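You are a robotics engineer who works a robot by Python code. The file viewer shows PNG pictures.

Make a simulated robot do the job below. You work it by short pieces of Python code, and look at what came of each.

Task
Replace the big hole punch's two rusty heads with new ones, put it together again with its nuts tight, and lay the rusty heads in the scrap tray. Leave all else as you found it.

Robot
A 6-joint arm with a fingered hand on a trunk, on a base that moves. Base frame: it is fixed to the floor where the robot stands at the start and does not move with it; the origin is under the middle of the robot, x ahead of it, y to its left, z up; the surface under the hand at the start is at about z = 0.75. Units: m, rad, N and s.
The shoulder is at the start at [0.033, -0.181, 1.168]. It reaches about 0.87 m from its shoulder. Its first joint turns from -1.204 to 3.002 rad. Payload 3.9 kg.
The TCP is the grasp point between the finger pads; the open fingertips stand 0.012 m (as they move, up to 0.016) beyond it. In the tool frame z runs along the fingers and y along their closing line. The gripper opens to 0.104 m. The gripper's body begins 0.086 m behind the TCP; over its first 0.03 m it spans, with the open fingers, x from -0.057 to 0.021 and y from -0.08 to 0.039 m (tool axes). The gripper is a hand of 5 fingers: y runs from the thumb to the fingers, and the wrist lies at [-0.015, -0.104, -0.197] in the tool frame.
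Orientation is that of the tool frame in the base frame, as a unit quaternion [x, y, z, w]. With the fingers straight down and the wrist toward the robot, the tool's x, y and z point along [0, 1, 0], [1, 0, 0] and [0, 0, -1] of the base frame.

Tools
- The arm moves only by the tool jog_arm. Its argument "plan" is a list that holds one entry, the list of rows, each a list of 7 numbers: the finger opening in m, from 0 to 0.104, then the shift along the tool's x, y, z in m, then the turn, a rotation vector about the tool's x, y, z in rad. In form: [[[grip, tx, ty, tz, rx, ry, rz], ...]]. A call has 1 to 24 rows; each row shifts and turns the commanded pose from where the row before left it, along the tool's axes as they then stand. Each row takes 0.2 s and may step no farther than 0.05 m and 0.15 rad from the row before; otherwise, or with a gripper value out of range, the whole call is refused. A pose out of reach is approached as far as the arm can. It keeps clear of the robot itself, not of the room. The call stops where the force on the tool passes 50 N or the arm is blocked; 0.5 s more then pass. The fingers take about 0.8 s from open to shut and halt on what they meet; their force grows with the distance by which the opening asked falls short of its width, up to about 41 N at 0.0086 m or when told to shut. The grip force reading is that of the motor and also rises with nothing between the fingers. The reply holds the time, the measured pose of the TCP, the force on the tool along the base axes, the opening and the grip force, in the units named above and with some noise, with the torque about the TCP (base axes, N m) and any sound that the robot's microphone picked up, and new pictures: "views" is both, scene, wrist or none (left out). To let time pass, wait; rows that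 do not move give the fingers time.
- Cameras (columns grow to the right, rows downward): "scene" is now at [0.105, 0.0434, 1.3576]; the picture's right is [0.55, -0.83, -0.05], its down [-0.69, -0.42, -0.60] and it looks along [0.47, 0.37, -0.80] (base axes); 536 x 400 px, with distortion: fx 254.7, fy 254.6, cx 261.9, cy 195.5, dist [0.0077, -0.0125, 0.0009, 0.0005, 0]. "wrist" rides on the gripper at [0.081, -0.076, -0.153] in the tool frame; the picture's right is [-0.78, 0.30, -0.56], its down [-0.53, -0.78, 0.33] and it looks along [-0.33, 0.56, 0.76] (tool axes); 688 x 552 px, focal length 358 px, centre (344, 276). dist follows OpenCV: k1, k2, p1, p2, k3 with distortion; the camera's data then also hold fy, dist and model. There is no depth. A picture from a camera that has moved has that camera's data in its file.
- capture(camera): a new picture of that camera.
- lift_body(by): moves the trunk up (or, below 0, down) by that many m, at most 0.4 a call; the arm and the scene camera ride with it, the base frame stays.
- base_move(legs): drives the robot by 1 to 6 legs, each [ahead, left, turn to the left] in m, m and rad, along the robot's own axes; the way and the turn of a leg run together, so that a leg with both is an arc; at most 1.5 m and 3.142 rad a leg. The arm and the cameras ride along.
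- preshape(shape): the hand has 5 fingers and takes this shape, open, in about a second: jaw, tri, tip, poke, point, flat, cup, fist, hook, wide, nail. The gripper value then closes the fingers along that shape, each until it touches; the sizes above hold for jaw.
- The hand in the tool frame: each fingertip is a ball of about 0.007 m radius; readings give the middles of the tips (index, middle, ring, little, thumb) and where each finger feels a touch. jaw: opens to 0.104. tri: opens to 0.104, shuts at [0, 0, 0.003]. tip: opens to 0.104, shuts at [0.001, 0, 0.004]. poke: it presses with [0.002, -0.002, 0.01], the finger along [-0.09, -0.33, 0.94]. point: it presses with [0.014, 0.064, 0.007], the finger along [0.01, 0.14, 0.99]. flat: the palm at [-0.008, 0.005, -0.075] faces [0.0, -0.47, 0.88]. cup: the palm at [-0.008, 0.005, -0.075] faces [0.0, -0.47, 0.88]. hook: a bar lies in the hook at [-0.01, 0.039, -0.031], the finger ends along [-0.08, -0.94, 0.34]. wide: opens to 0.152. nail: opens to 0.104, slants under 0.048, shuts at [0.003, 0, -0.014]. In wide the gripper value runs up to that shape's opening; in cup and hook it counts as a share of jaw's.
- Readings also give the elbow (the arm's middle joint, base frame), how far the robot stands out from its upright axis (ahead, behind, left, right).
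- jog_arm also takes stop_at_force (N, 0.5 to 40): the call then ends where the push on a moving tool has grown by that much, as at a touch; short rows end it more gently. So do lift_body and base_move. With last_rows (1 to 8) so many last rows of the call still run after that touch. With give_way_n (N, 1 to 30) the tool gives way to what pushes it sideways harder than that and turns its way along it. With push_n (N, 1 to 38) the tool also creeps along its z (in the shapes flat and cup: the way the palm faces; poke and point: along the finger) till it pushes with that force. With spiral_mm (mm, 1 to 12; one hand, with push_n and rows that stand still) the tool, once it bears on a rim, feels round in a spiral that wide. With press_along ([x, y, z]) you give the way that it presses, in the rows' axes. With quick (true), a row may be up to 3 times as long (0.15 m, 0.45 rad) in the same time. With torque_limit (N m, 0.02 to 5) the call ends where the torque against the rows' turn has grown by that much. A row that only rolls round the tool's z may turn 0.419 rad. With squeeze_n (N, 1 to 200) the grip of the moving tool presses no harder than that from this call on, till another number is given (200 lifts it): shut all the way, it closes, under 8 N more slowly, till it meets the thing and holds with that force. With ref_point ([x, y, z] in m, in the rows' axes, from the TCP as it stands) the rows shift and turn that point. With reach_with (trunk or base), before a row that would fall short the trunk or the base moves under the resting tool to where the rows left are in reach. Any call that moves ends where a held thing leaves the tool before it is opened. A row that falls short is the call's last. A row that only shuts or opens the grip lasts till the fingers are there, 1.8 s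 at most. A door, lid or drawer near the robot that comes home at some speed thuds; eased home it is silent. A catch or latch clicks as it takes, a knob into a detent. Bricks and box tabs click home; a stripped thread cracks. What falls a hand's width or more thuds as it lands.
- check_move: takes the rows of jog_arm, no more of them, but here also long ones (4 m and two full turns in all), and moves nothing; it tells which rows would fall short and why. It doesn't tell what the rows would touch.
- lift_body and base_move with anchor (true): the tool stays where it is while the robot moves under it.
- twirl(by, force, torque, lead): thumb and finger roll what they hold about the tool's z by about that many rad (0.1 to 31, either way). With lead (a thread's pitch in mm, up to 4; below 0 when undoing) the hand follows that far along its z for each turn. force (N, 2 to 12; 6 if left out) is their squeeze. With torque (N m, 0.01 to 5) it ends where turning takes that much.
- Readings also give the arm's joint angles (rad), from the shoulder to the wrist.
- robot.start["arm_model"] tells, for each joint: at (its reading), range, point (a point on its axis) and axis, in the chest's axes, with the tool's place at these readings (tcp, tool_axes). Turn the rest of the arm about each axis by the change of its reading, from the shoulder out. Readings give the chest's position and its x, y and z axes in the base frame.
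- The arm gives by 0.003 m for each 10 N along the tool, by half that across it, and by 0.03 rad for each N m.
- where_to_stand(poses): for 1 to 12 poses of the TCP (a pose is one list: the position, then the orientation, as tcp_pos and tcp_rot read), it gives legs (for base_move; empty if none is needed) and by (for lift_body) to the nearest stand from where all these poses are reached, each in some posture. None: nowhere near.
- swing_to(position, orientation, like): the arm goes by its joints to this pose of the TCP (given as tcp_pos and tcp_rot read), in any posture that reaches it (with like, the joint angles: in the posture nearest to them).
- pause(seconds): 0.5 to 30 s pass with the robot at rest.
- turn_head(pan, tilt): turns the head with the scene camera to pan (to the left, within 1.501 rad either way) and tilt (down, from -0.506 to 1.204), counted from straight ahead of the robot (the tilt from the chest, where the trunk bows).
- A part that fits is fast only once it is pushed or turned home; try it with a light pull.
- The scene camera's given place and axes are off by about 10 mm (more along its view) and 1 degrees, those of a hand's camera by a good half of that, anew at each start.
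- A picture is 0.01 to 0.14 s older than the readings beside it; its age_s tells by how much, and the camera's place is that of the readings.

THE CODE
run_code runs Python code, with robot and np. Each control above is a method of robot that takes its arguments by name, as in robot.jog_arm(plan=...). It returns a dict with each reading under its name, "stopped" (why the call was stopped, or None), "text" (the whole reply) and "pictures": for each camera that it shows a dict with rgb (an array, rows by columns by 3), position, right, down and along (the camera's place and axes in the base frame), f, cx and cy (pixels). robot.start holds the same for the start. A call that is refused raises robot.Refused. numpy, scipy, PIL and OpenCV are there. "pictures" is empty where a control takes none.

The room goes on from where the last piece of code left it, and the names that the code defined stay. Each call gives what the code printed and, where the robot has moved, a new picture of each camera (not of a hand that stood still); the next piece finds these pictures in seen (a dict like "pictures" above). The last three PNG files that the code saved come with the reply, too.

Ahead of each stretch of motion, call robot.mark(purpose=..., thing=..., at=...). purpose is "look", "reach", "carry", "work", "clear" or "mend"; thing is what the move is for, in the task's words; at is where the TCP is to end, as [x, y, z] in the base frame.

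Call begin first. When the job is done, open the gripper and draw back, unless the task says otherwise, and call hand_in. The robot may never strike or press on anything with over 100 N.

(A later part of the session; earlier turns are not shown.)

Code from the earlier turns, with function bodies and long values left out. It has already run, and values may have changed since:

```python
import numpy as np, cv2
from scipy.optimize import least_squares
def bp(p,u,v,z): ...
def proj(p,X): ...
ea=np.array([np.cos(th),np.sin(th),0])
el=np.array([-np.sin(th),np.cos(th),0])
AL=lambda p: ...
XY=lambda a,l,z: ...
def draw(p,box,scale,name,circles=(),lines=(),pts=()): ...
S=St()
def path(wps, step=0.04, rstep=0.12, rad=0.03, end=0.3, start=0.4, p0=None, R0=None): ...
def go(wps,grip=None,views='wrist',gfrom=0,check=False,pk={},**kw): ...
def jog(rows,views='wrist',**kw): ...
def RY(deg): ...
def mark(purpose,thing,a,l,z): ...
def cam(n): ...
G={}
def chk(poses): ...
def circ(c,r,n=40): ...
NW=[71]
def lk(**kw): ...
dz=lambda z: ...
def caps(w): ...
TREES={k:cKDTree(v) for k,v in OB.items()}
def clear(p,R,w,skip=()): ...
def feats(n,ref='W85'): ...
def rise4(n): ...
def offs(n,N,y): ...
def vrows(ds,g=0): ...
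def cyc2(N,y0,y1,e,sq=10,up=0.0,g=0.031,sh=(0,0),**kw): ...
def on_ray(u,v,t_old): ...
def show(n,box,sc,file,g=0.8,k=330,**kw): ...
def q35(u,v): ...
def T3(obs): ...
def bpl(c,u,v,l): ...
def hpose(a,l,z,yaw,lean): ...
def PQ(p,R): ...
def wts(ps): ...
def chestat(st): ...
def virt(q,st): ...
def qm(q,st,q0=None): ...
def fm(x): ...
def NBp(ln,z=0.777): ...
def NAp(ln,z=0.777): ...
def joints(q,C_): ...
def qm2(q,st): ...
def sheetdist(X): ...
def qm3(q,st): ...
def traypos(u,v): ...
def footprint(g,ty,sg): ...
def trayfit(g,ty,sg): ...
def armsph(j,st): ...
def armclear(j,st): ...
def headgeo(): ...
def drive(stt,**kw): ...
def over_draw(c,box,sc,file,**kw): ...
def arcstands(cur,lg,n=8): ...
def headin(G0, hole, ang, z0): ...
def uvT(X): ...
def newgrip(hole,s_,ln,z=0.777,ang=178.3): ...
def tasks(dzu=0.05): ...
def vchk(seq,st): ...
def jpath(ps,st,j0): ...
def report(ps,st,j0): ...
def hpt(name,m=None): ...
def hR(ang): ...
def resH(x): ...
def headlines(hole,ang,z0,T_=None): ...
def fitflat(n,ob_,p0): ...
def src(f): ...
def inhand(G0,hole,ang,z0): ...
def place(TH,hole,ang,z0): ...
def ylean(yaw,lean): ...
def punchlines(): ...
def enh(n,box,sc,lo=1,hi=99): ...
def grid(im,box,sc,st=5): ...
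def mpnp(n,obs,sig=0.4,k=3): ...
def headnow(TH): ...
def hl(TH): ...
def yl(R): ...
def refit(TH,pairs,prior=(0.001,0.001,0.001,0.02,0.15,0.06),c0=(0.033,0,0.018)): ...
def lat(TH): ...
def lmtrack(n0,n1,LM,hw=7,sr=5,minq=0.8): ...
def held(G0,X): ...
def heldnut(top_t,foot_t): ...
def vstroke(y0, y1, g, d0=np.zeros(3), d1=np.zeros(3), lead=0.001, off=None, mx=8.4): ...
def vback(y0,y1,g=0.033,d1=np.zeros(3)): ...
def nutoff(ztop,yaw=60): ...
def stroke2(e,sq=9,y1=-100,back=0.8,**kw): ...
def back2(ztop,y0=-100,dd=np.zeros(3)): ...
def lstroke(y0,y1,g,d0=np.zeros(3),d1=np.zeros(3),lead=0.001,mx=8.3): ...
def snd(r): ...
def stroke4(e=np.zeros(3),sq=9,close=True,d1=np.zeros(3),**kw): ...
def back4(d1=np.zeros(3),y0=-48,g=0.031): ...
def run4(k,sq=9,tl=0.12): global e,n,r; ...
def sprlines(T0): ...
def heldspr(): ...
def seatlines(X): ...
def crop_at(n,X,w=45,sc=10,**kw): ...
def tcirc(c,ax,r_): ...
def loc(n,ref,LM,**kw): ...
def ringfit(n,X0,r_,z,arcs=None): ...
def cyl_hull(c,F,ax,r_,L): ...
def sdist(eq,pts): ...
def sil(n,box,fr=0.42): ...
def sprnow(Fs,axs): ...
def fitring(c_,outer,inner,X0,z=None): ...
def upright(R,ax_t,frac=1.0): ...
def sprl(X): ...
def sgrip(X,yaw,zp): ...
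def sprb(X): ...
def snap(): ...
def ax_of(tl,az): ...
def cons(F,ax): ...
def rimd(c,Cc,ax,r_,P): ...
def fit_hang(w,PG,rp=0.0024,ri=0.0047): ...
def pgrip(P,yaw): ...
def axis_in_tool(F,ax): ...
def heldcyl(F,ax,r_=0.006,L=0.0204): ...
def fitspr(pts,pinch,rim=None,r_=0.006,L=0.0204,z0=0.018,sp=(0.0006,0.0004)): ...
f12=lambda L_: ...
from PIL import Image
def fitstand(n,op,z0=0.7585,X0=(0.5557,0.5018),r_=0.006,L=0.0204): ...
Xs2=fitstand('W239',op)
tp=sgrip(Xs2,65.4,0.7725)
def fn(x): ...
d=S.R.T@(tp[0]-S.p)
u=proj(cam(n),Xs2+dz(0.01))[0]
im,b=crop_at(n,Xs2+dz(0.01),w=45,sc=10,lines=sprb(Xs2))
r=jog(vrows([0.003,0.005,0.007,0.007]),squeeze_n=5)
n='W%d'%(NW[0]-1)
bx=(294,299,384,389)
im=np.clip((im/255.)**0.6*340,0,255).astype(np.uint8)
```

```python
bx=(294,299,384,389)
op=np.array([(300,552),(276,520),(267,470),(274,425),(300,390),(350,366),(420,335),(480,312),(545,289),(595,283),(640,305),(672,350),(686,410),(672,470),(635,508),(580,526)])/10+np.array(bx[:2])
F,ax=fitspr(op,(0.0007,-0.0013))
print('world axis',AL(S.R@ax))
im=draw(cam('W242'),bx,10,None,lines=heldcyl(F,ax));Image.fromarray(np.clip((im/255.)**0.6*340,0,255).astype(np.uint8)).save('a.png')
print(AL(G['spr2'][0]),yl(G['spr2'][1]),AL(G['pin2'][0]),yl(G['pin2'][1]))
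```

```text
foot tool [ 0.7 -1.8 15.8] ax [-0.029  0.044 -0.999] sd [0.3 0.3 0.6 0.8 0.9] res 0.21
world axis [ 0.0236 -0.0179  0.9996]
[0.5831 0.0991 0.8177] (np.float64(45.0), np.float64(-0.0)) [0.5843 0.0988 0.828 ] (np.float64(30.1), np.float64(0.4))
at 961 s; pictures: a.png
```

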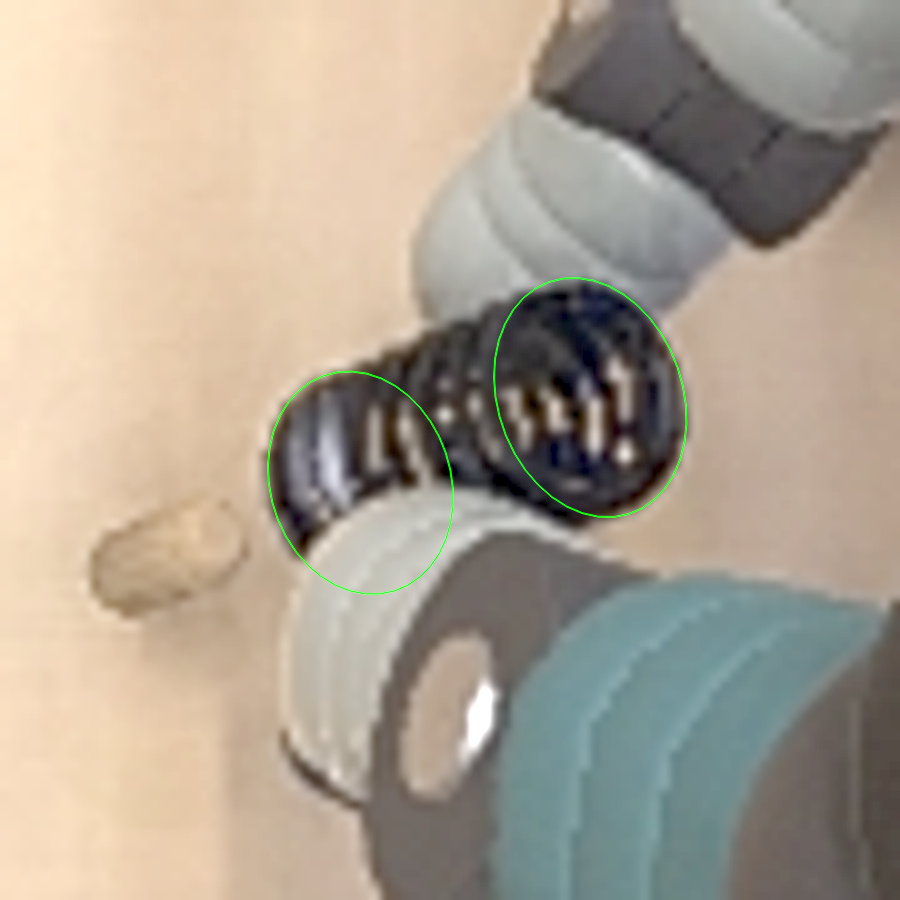

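```python
Fs,axs=F.copy(),ax.copy()
H2=XY(0.5838,0.099,0.8025)
Rt=upright(RY(45),axs)
ph=H2+dz(0.016)-Rt@Fs
print(AL(ph),AL(Rt[:,2]))
wps=[(XY(0.566,0.485,0.845),RY(62)),(XY(0.585,0.30,0.882),RY(50)),(XY(0.585,0.112,0.880),Rt),(ph,Rt)]
pk=dict(step=0.04,rstep=0.14,rad=0.04,start=0.4,end=0.25)
ps=path(wps,**pk);print(len(ps));print(chk(ps)['text'])
print(list(TREES))
for p_,R_ in ps: print(AL(p_),clear(p_,R_,0.008))
```

```text
[0.5847 0.0996 0.8344] [ 0.0518  0.0109 -0.9986]
14
every row is in reach
fingertips at the last pose, as now bent (base frame): [[0.547, 0.247, 0.831], [0.546, 0.231, 0.89], [0.559, 0.22, 0.899], [0.568, 0.213, 0.904], [0.537, 0.228, 0.831]]
['postR', 'postL', 'nut1', 'pin1', 'blk1', 'nut3', 'pin3', 'blk3', 'blk4']
[0.5604 0.4971 0.8131] (np.float64(233.4), 'postL', 'T')
[0.5654 0.481  0.8391] (np.float64(223.7), 'postL', 'T')
[0.5701 0.4446 0.8531] (np.float64(193.5), 'postL', 'T')
[0.5741 0.406  0.8608] (np.float64(161.0), 'postL', 'T')
[0.5781 0.3674 0.8685] (np.float64(129.4), 'postL', 'T')
[0.582  0.3288 0.8761] (np.float64(98.6), 'postL', 'T')
[0.5844 0.2897 0.8807] (np.float64(68.9), 'postL', 'T')
[0.585  0.2501 0.8815] (np.float64(42.5), 'postL', 'T')
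[0.585  0.2106 0.881 ] (np.float64(36.0), 'postL', 'T')
[0.585  0.171  0.8806] (np.float64(40.0), 'pin1', 'I')
[0.585  0.1316 0.8784] (np.float64(49.2), 'pin1', 'I')
[0.5849 0.1077 0.8629] (np.float64(57.4), 'pin1', 'I')
[0.5848 0.1022 0.8439] (np.float64(53.8), 'pin1', 'I')
[0.5847 0.0996 0.8344] (np.float64(52.8), 'pin1', 'I')
at 961 s; pictures: scene, wrist
```

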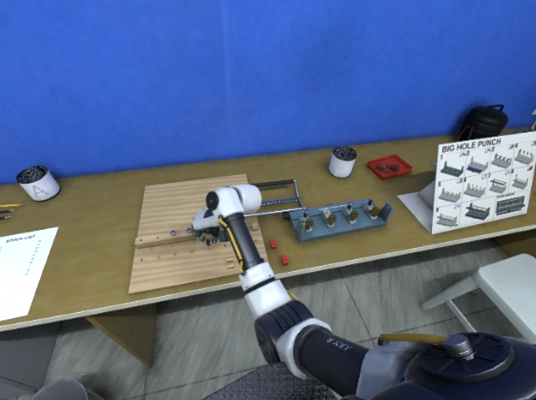

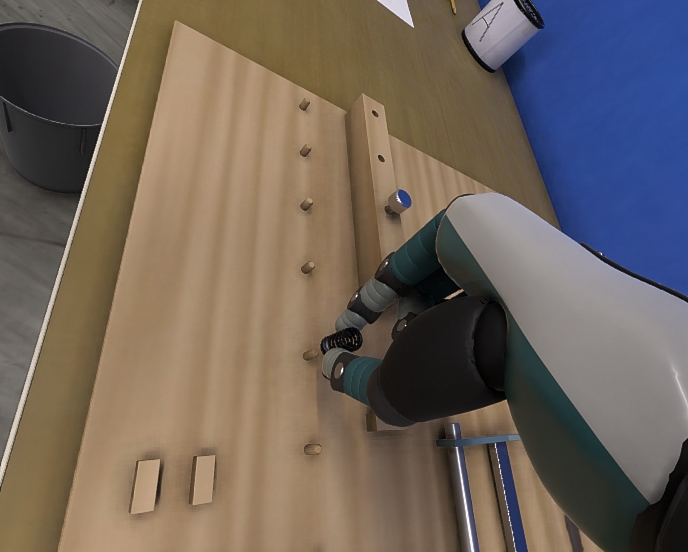

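```python
mark('carry','spring of head 2',0.5847,0.0996,0.8165)
r=go(wps,pk=dict(step=0.035,rstep=0.14,rad=0.04,start=0.35,end=0.2))
_=lk();n='W%d'%(NW[0]-1);print(n, r['fingertips'])
bx=(270,300,390,420)
im=draw(cam(n),bx,8,None,lines=seatlines(H2)+heldcyl(Fs,axs));Image.fromarray(np.clip((im/255.)**0.6*340,0,255).astype(np.uint8)).save('a.png')
over_draw(cam(n),(0,0,688,552),1.5,'b.png',lines=punchlines())
```

```text
t 965.1 stop None | al [0.5838 0.1006 0.8336] d [ 0.5 -1.9 -0.4] yaw 45.1 tilt [0.058 0.012] F [ 0.1  0.3 -0.7] T [-0.02  0.01  0.  ] w 0.0063 gf 5.4 q [0.389, 0.829, 0.0, 1.306, 1.25, -1.218, -0.833]
   > touch: [[0.0015, 0.0039, 0.0036], -, -, -, [-0.0005, -0.0069, 0.0032]]
  look W243 10 pts; perr [ 0.8 -0.3  0.2] [-0.  -0.4 -0.3] hand [0.5849 0.0997 0.8336] tilt [0.0575 0.0109] yaw 45.03
W243 [[0.0012, 0.0087, 0.0046], [-0.0078, -0.0034, -0.0567], [-0.0245, -0.0048, -0.064], [-0.0367, -0.0057, -0.0685], [0.0004, -0.0125, 0.0031]]
at 965 s; pictures: scene, wrist, a.png, b.png
```

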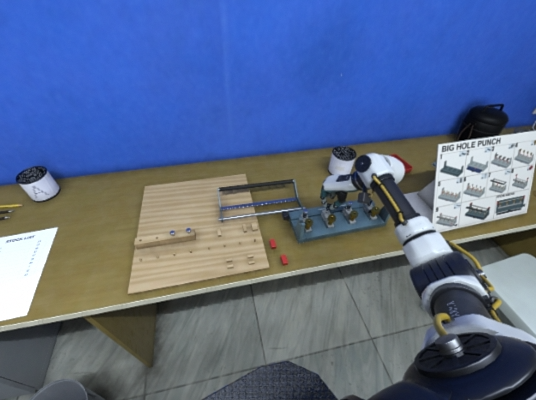

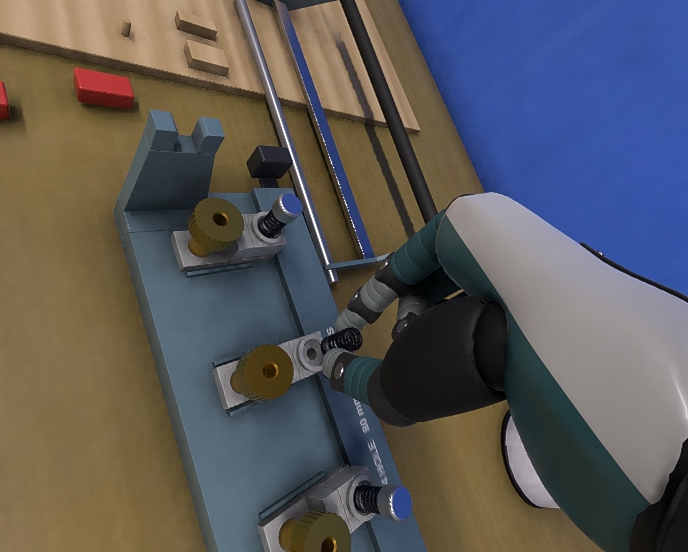

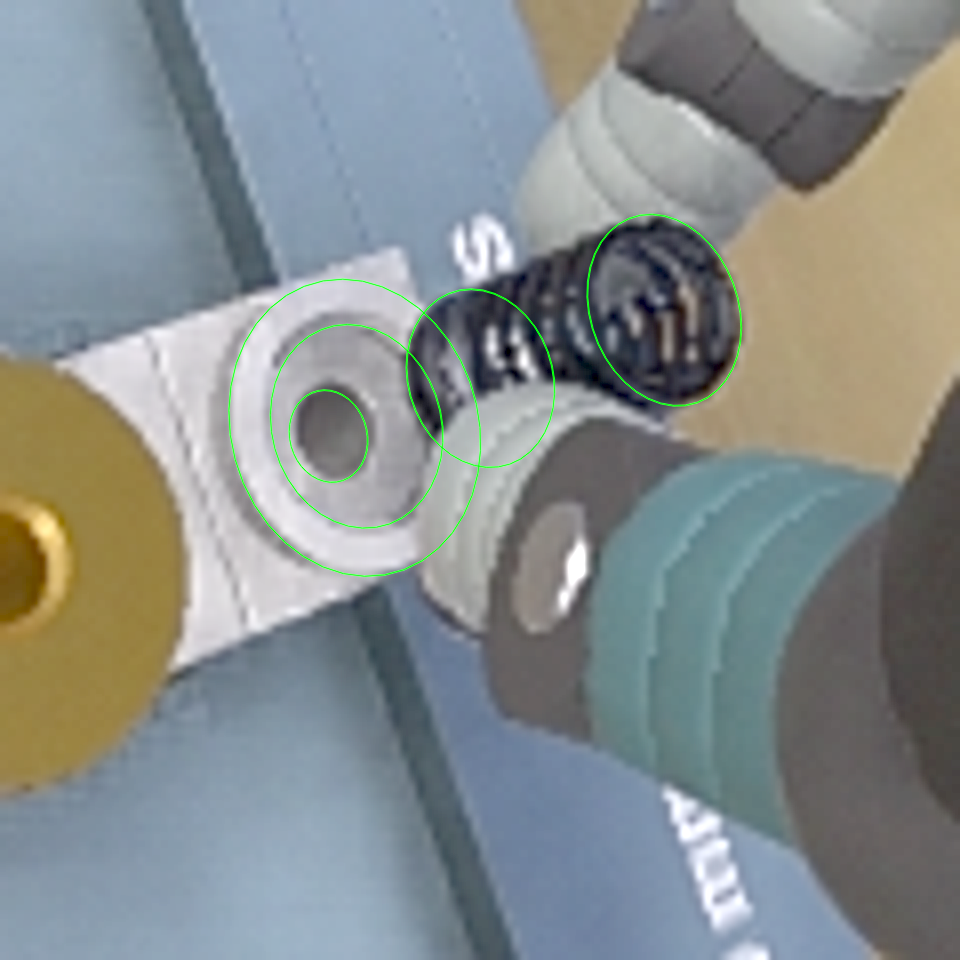

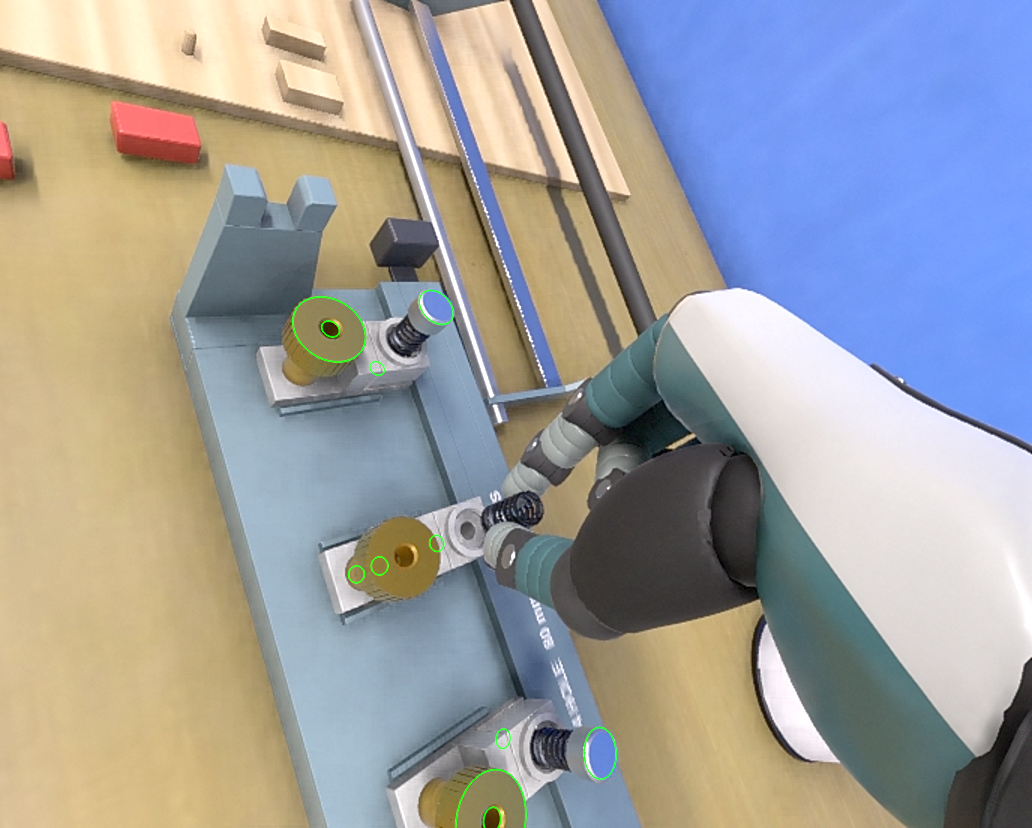

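```python
bx=(292,326,340,378)
Image.fromarray(np.array(grid(enh('W243',bx,18,30,99.5),bx,18))).save('a.png')
```

```text
at 965 s; pictures: a.png
```

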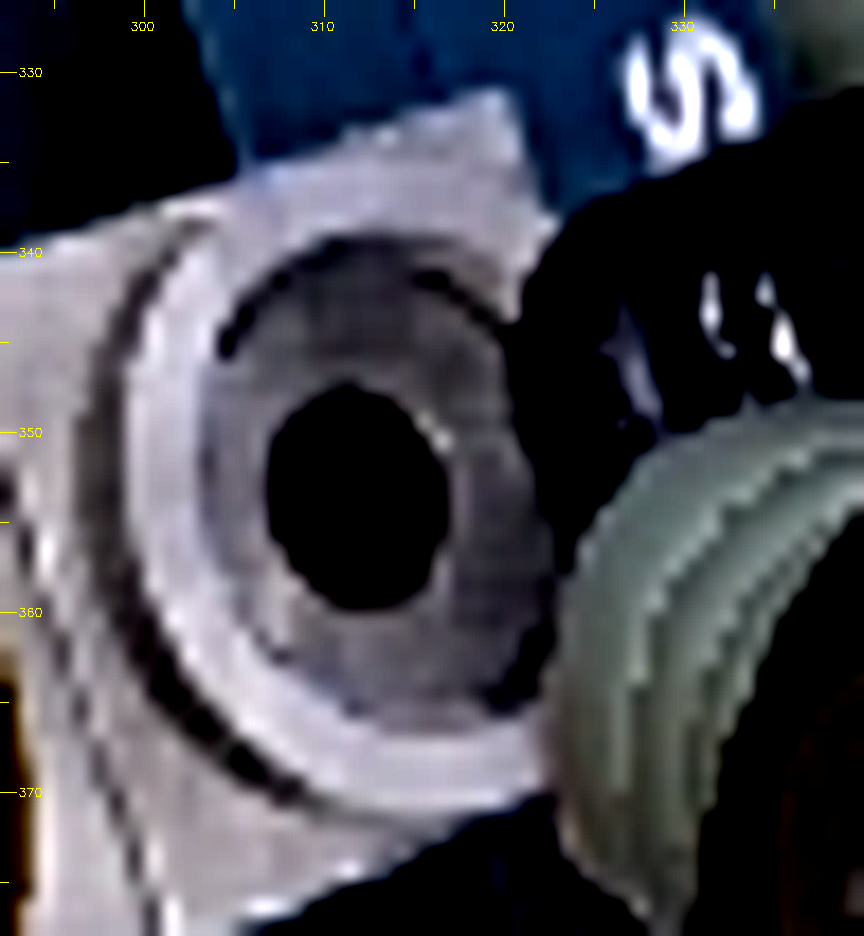

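```python
f_=lambda L:np.array(L)/18+np.array(bx[:2])
outer=f_([(190,250),(150,310),(128,400),(127,500),(150,600),(200,690),(260,755),(340,797),(420,810),(500,803)])
inner=f_([(215,345),(250,285),(310,245),(370,232),(440,245),(198,450),(205,540),(240,630),(290,685),(360,722),(440,733),(510,718)])
bore=f_([(265,480),(290,410),(350,382),(410,410),(450,500),(435,570),(370,612),(300,580)])
c=cam('W243')
Hc,rr,sd=fitring(c,outer,inner,H2);print(AL(Hc),rr,sd)
for z in (0.800,0.799,0.7985):
    P=np.array([AL(bp(c,u,v,z)) for u,v in bore])[:,:2]
    s_=least_squares(lambda x:np.linalg.norm(P-x[:2],axis=1)-x[2],[0.584,0.099,0.0033]);print(z,s_.x.round(5))
Fw=S.p+S.R@Fs;print('foot',AL(Fw),'axis',AL(S.R@axs))
im=draw(cam(n),(270,300,390,420),8,None,lines=[circ(Hc,rr[0]),circ(Hc,rr[1])]+heldcyl(Fs,axs));Image.fromarray(np.clip((im/255.)**0.6*340,0,255).astype(np.uint8)).save('a.png')
```

```text
[0.5839 0.0992 0.8025] [0.0103 0.0079] 0.5039172648672323
0.8 [0.5836 0.0993 0.0036]
0.799 [0.5842 0.0993 0.0036]
0.7985 [0.5846 0.0993 0.0036]
foot [0.5841 0.0991 0.8177] axis [-0.0057 -0.0001  1.    ]
at 965 s; pictures: a.png
```

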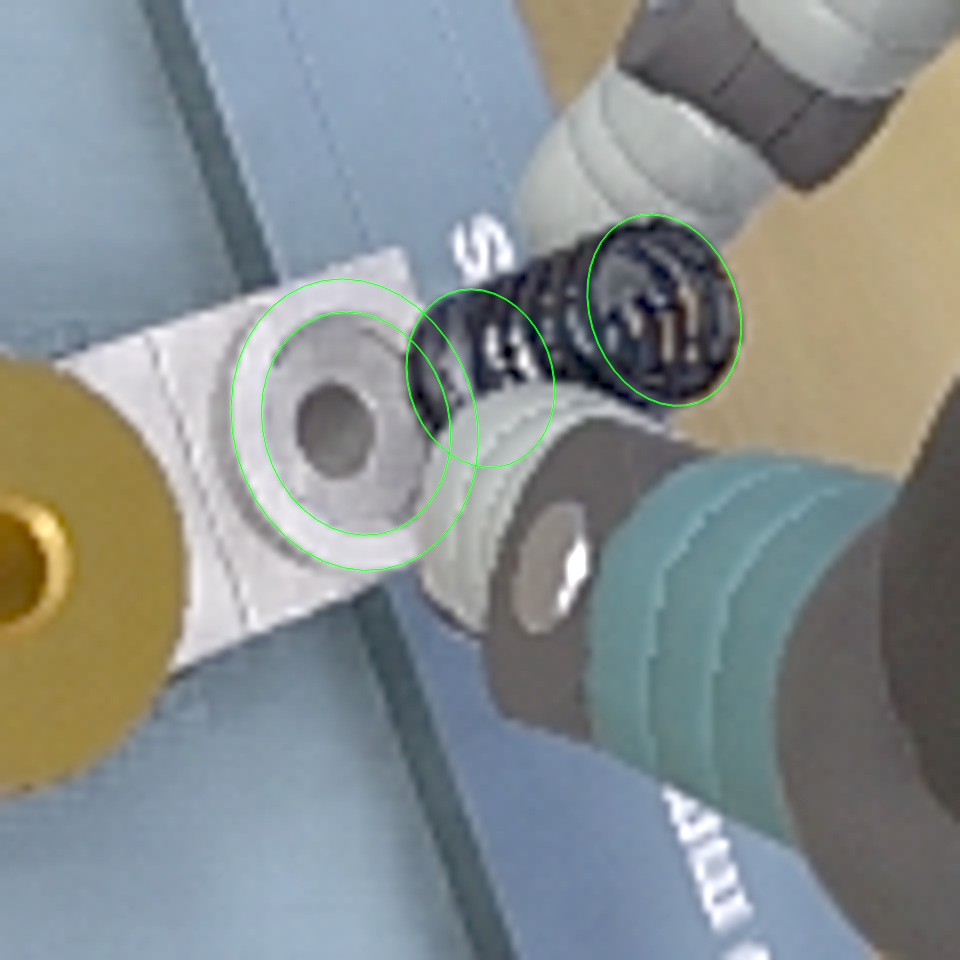

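```python
H2=Hc.copy()
r=jog(vrows([-0.005,-0.005,-0.003]))
_=lk();n='W%d'%(NW[0]-1);print(n, r['fingertips'])
Fw=S.p+S.R@Fs;print('foot',AL(Fw),'axis',AL(S.R@axs))
bx=(300,305,380,385)
im=draw(cam(n),bx,12,None,lines=[circ(Hc,rr[0]),circ(Hc,rr[1])]+heldcyl(Fs,axs));Image.fromarray(np.clip((im/255.)**0.6*340,0,255).astype(np.uint8)).save('a.png')
```

```text
t 966.2 stop None | al [0.5847 0.1005 0.8205] d [ 2.  -1.   0.2] yaw 45.0 tilt [0.056 0.012] F [-0.2  0.  -0.7] T [-0.02 -0.01  0.  ] w 0.0063 gf 4.6 q [0.398, 0.806, 0.0, 1.267, 1.237, -1.208, -0.864]
   > touch: [[0.0013, 0.004, 0.0039], -, -, -, [0.0002, -0.0069, 0.0029]]
  look W244 8 pts; perr [ 0.2 -0.2 -0. ] [-0.5 -0.6  0.7] hand [0.5859 0.0996 0.8209] tilt [0.0566 0.0104] yaw 45.07
W244 [[0.0012, 0.0087, 0.0046], [-0.0078, -0.0034, -0.0567], [-0.0245, -0.0048, -0.064], [-0.0367, -0.0057, -0.0685], [0.0004, -0.0125, 0.0031]]
foot [0.5851 0.099  0.805 ] axis [-0.0049  0.0005  1.    ]
at 966 s; pictures: scene, wrist, a.png
```

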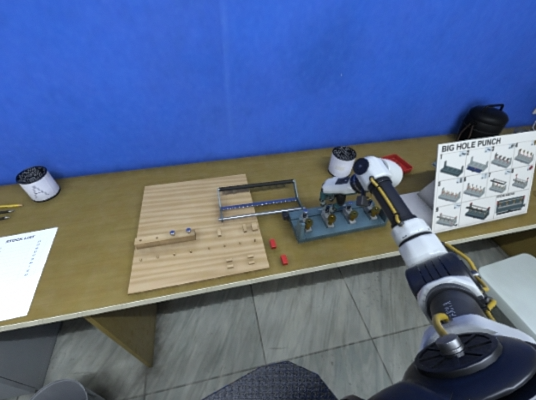

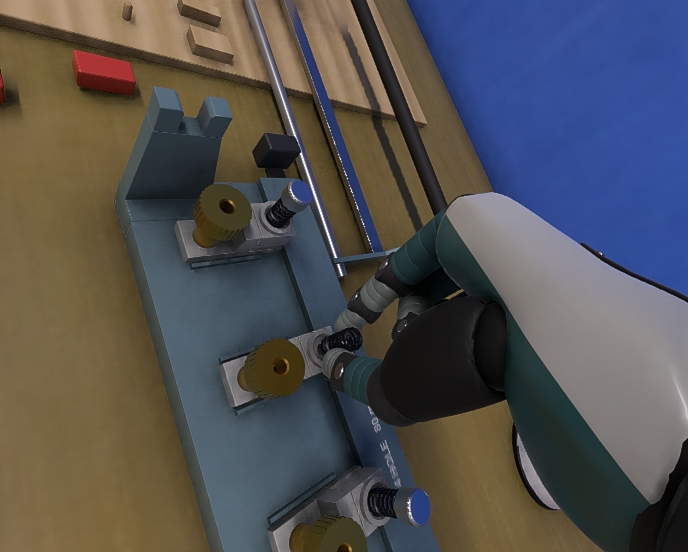

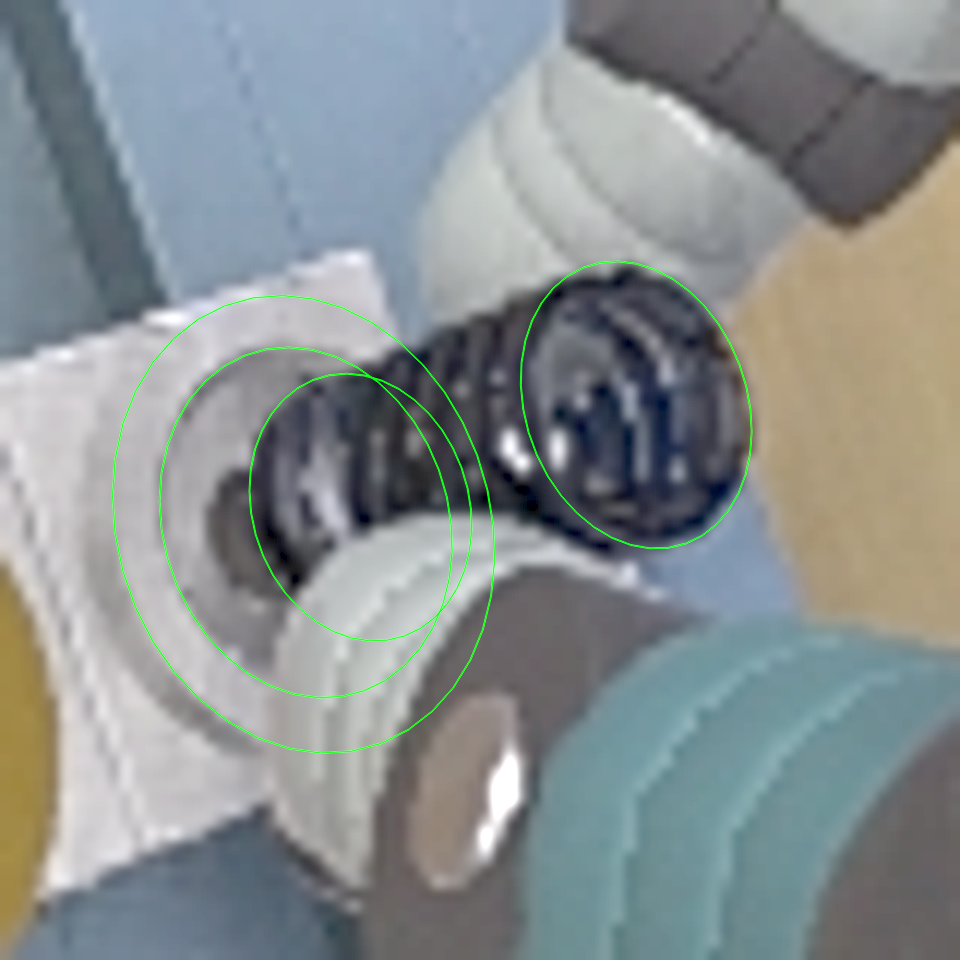

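```python
d=S.R.T@(ea*-0.0011+el*0.0001+dz(-0.0015))
r=jog([[0]+list(d)+[0,0,0]])
_=lk();n='W%d'%(NW[0]-1);print(n, r['fingertips'])
Fw=S.p+S.R@Fs;print('foot',AL(Fw),'axis',AL(S.R@axs))
bx=(300,305,380,385)
im=draw(cam(n),bx,12,None,lines=[circ(Hc,rr[0]),circ(Hc,rr[1])]+heldcyl(Fs,axs));Image.fromarray(np.clip((im/255.)**0.6*340,0,255).astype(np.uint8)).save('a.png')
```

```text
t 966.7 stop None | al [0.5835 0.1001 0.8193] d [ 1.1 -0.3 -0.3] yaw 45.0 tilt [0.057 0.01 ] F [ 0.4  0.4 -0.6] T [ 0.01  0.01 -0.03] w 0.0063 gf 4.9 q [0.391, 0.808, 0.0, 1.271, 1.239, -1.203, -0.864]
   > touch: [[0.0012, 0.0042, 0.0045], -, -, -, [0.0002, -0.0071, 0.0034]]
  look W245 8 pts; perr [ 0.5  0.1 -0. ] [ 0.8 -0.4  0.2] hand [0.5845 0.0995 0.8196] tilt [0.057  0.0104] yaw 45.01
W245 [[0.0012, 0.0087, 0.0046], [-0.0078, -0.0034, -0.0567], [-0.0245, -0.0048, -0.064], [-0.0367, -0.0057, -0.0685], [0.0004, -0.0125, 0.0031]]
foot [0.5836 0.0989 0.8038] axis [-0.0052  0.0004  1.    ]
at 967 s; pictures: scene, wrist, a.png
```

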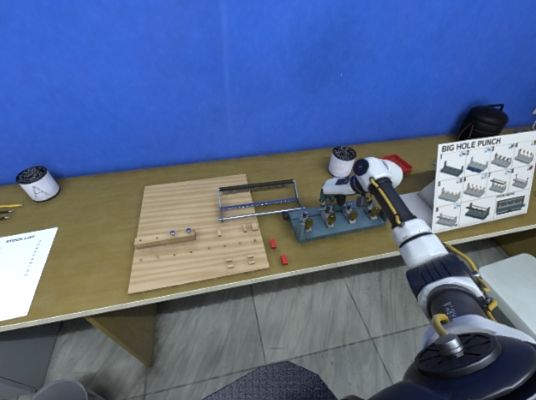

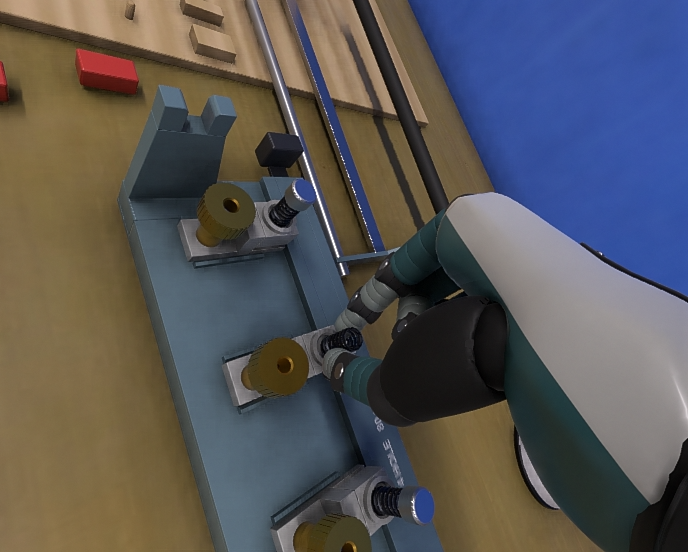

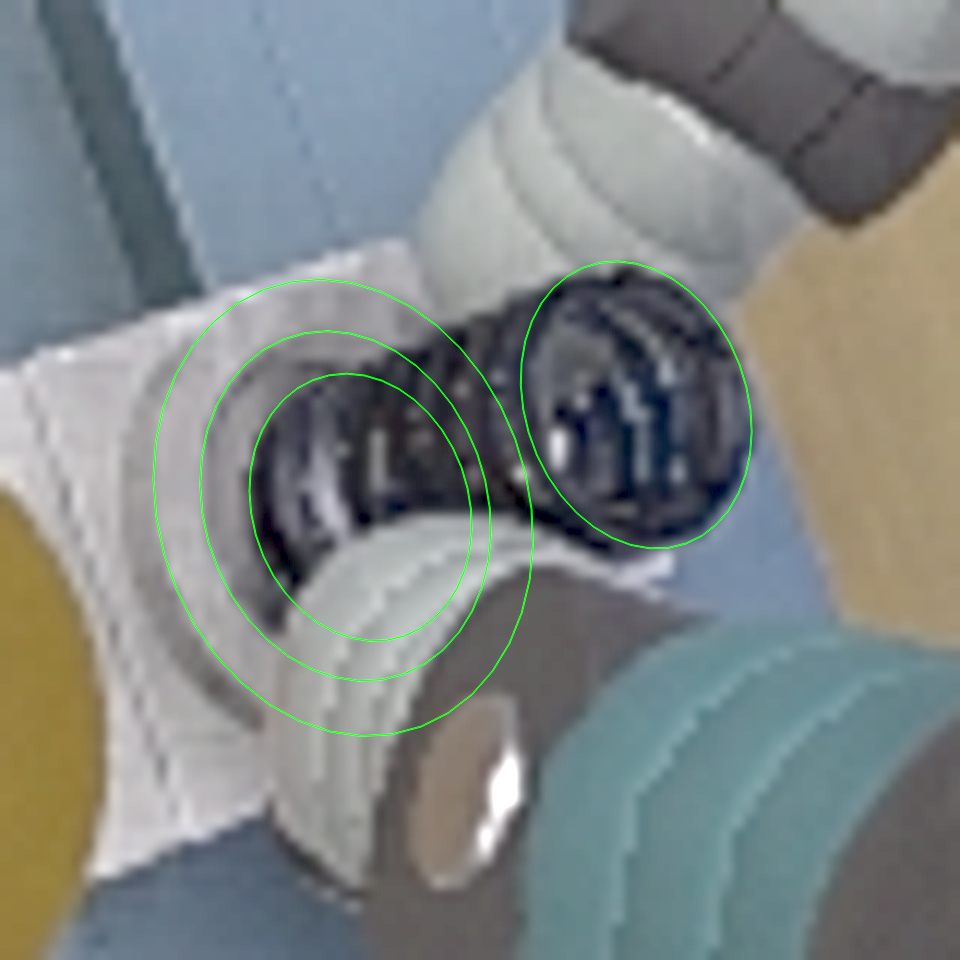

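```python
rows=[[0]+list(S.R.T@(el*0.0002+dz(-0.0015)))+[0,0,0]]+vrows([-0.0015,-0.001,-0.0008])
r=jog(rows,stop_at_force=2.0)
_=lk();n='W%d'%(NW[0]-1);print(n, r['fingertips'])
Fw=S.p+S.R@Fs;print('foot',AL(Fw),'axis',AL(S.R@axs))
bx=(300,305,380,385)
im=draw(cam(n),bx,12,None,lines=[circ(Hc,rr[0]),circ(Hc,rr[1])]+heldcyl(Fs,axs));Image.fromarray(np.clip((im/255.)**0.6*340,0,255).astype(np.uint8)).save('a.png')
im=draw(cam(n),bx,12,None,lines=[circ(Hc*[1,1,0]+dz(0.8003),0.006),circ(Hc*[1,1,0]+dz(0.8207),0.006)]);Image.fromarray(np.clip((im/255.)**0.6*340,0,255).astype(np.uint8)).save('b.png')
```

```text
t 968.1 stop stopped in row 4: the force on the tool changed by as much as was asked; the commanded pose now lies on the row's line, as far along as the tool got | al [0.583  0.0997 0.8169] d [2.8 0.4 0.1] yaw 45.0 tilt [0.056 0.009] F [1.4 0.2 1.5] T [-0.01  0.    0.01] w 0.0079 gf 5.1 q [0.391, 0.805, 0.0, 1.265, 1.237, -1.201, -0.869]
   > touch: [[0.0007, 0.0035, 0.0034], -, -, -, [0.0005, -0.0068, 0.0027]]
   > stopped in row 4: the force on the tool changed by as much as was asked; the commanded pose now lies on the row's line, as far along as the tool got
  look W246 7 pts; perr [0.3 0.3 0.4] [ 1.5 -0.2  0.8] hand [0.5843 0.1003 0.817 ] tilt [0.0563 0.011 ] yaw 45.04
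W246 [[0.0012, 0.0087, 0.0046], [-0.0081, -0.0029, -0.0564], [-0.0245, -0.0048, -0.064], [-0.0367, -0.0057, -0.0685], [0.0004, -0.0125, 0.0031]]
foot [0.5835 0.0997 0.8012] axis [-0.0046 -0.0001  1.    ]
at 968 s; pictures: scene, wrist, a.png, b.png
```

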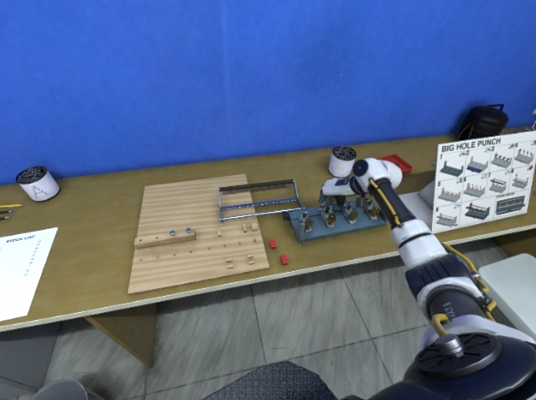

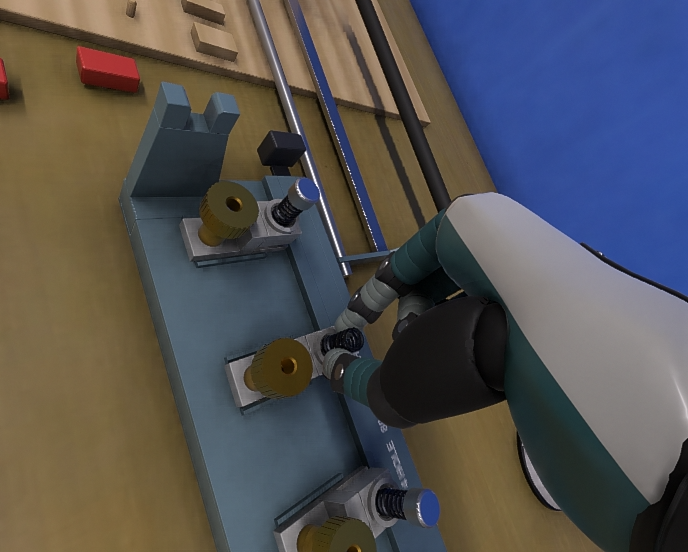

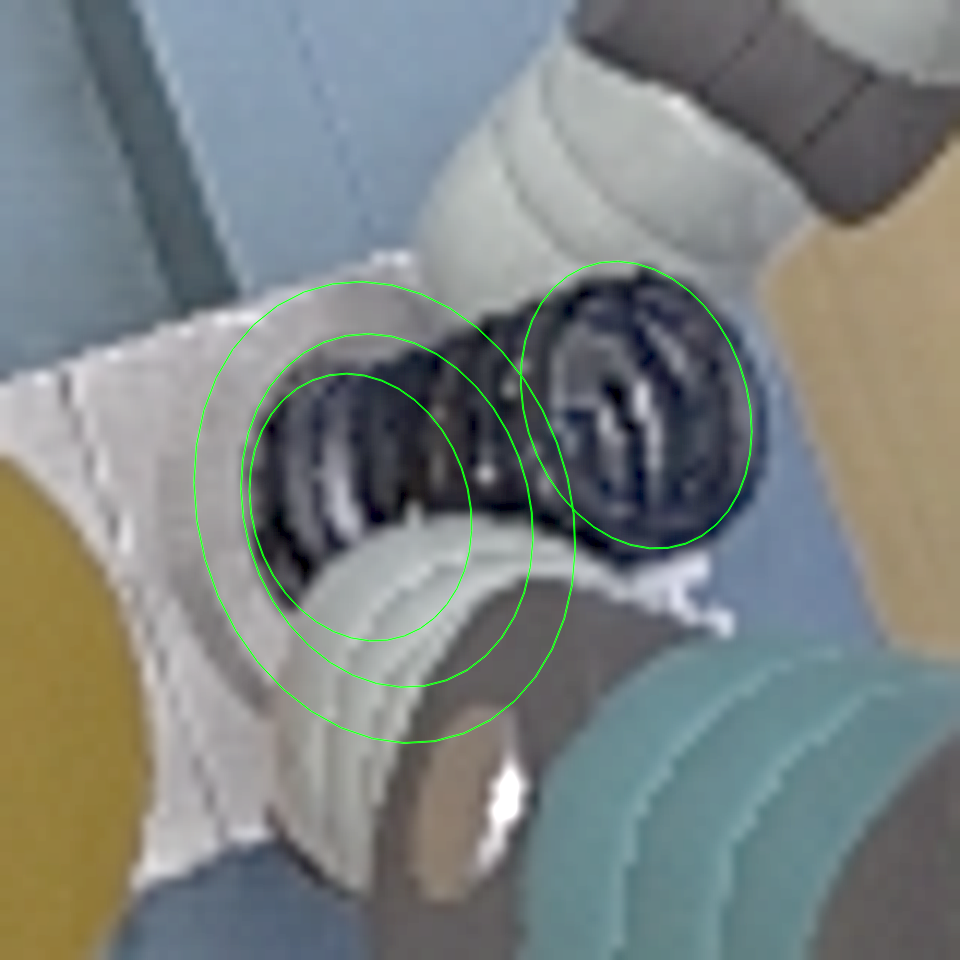

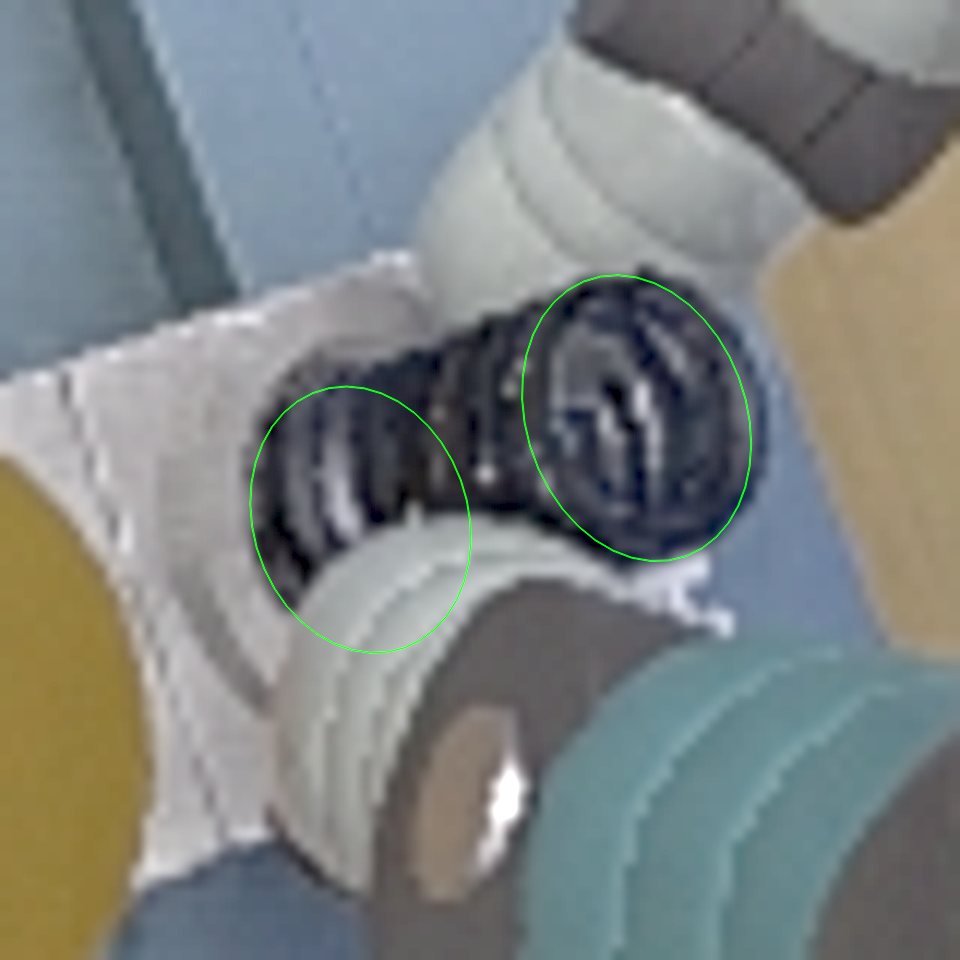

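```python
rows=[[0]+list(S.R.T@(ea*0.0008+el*-0.0001+dz(0.0)))+[0,0,0]]+vrows([-0.0006,-0.0006])
r=jog(rows,stop_at_force=2.5)
_=lk();n='W%d'%(NW[0]-1);print(n, r['fingertips'])
Fw=S.p+S.R@Fs;print('foot',AL(Fw),'axis',AL(S.R@axs))
bx=(300,305,380,385)
im=draw(cam(n),bx,12,None,lines=[circ(Hc,rr[0]),circ(Hc*[1,1,0]+dz(0.8003),0.006),circ(Hc*[1,1,0]+dz(0.8207),0.006)]);Image.fromarray(np.clip((im/255.)**0.6*340,0,255).astype(np.uint8)).save('b.png')
```

```text
t 968.9 stop None | al [0.5843 0.1004 0.8166] d [ 1.5 -0.1 -0.8] yaw 45.1 tilt [0.058 0.01 ] F [ 1.  -0.2  2.4] T [ 0.01  0.02 -0.04] w 0.0082 gf 5.1 q [0.396, 0.801, 0.0, 1.26, 1.234, -1.201, -0.873]
   > touch: [[0.0005, 0.0036, 0.0043], -, -, -, [0.0013, -0.0077, 0.003]]
  look W247 8 pts; perr [ 0.1  0.1 -0. ] [0.1 0.3 0.8] hand [0.5852 0.1003 0.8165] tilt [0.0573 0.01  ] yaw 45.05
W247 [[0.0012, 0.0087, 0.0046], [-0.0081, -0.0029, -0.0564], [-0.0245, -0.0048, -0.064], [-0.0367, -0.0057, -0.0685], [0.0004, -0.0137, 0.0031]]
foot [0.5844 0.0997 0.8007] axis [-0.0055  0.0009  1.    ]
at 969 s; pictures: scene, wrist, b.png
```

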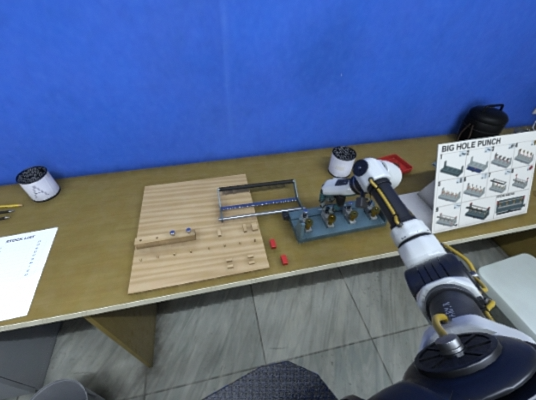

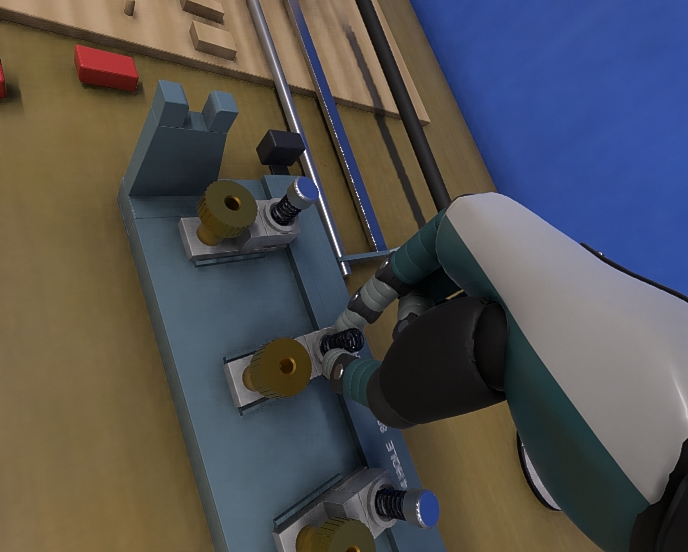

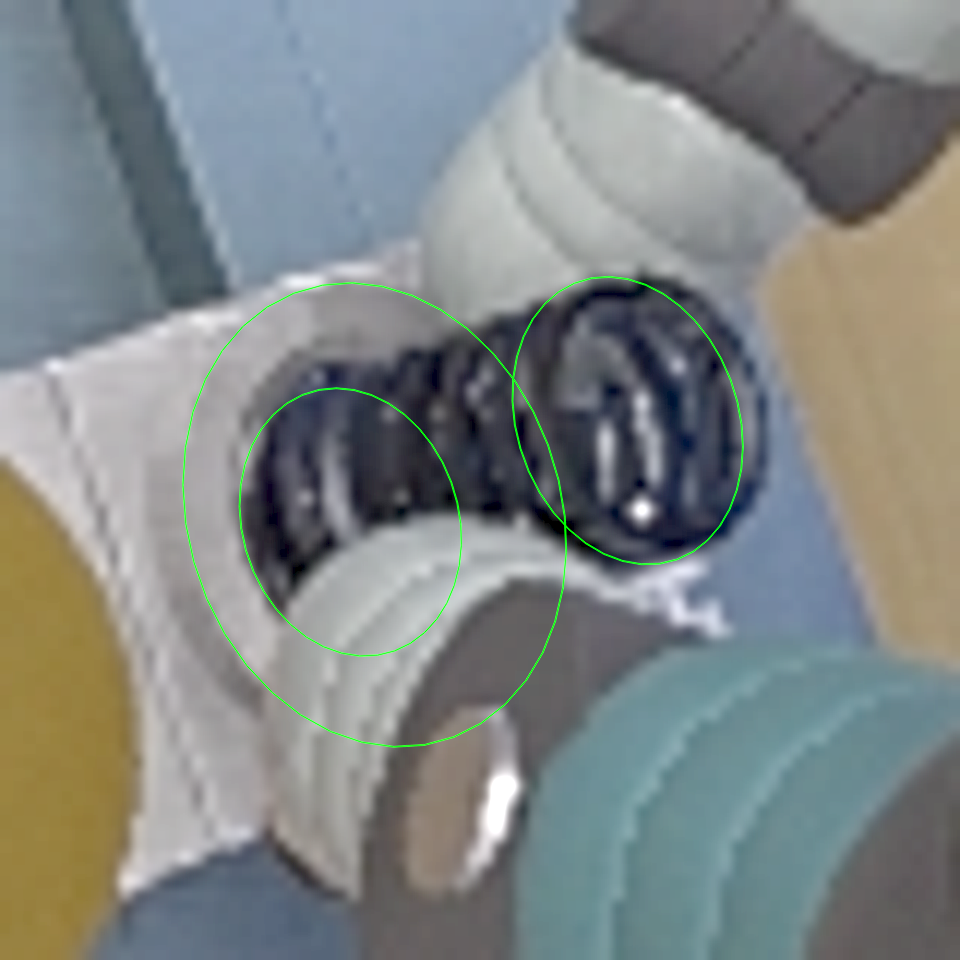

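```python
Image.fromarray(np.array(grid(enh('W247',(312,320,372,365),16,0.5,75),(312,320,372,365),16))).save('a.png')
Image.fromarray(np.array(grid(enh('W245',(312,320,372,365),16,0.5,75),(312,320,372,365),16))).save('b.png')
```

```text
at 969 s; pictures: a.png, b.png
```

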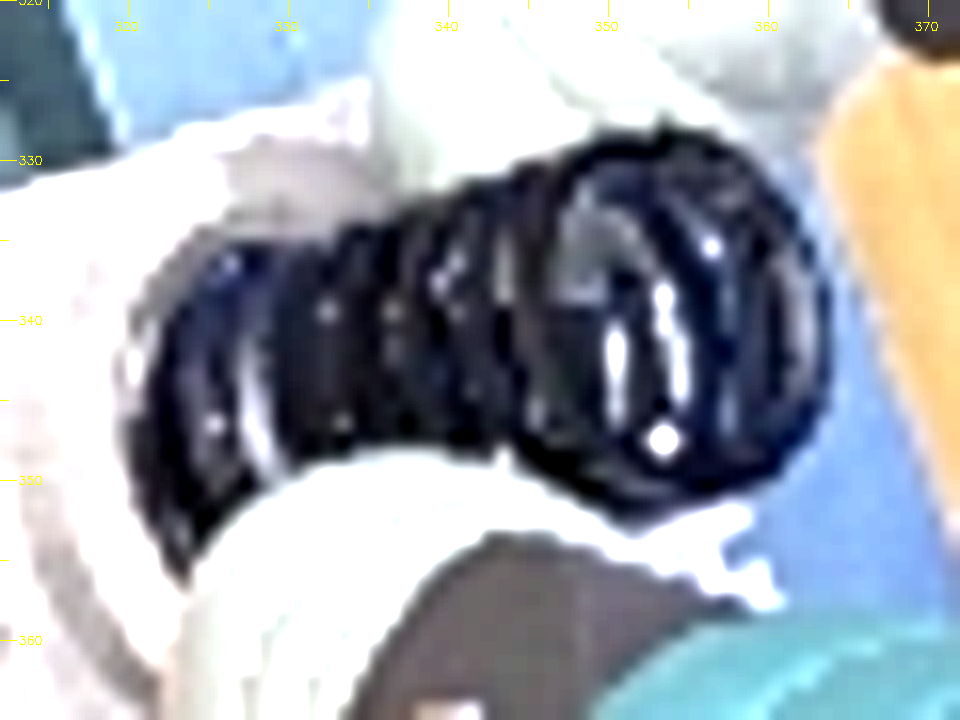

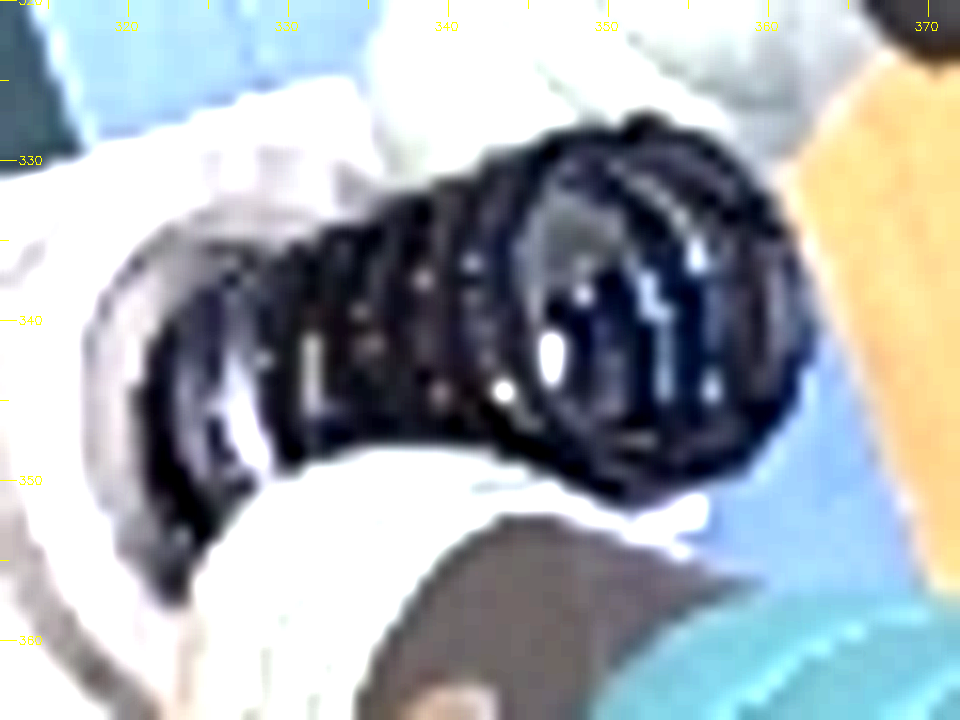

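```python
op=np.array([(150,400),(160,345),(185,295),(225,255),(280,240),(340,228),(420,200),(500,175),(590,138),(660,125),(730,145),(790,205),(825,280),(832,350),(815,420),(775,475),(700,505),(630,520)])/16+[312,320]
F2,ax2=fitspr(op,(0.0007,-0.0018))
print('foot',AL(S.p+S.R@F2),'axis',AL(S.R@ax2),'seat',AL(Hc))
bx=(300,305,380,385)
im=draw(cam('W247'),bx,12,None,lines=heldcyl(F2,ax2));Image.fromarray(np.clip((im/255.)**0.6*340,0,255).astype(np.uint8)).save('b.png')
```

```text
foot tool [ 1.  -1.9 14.8] ax [-0.063  0.025 -0.998] sd [0.3 0.3 0.6 0.9 1. ] res 0.27
foot [0.584  0.0998 0.8017] axis [ 0.005  -0.0372  0.9993] seat [0.5839 0.0992 0.8025]
at 969 s; pictures: b.png
```

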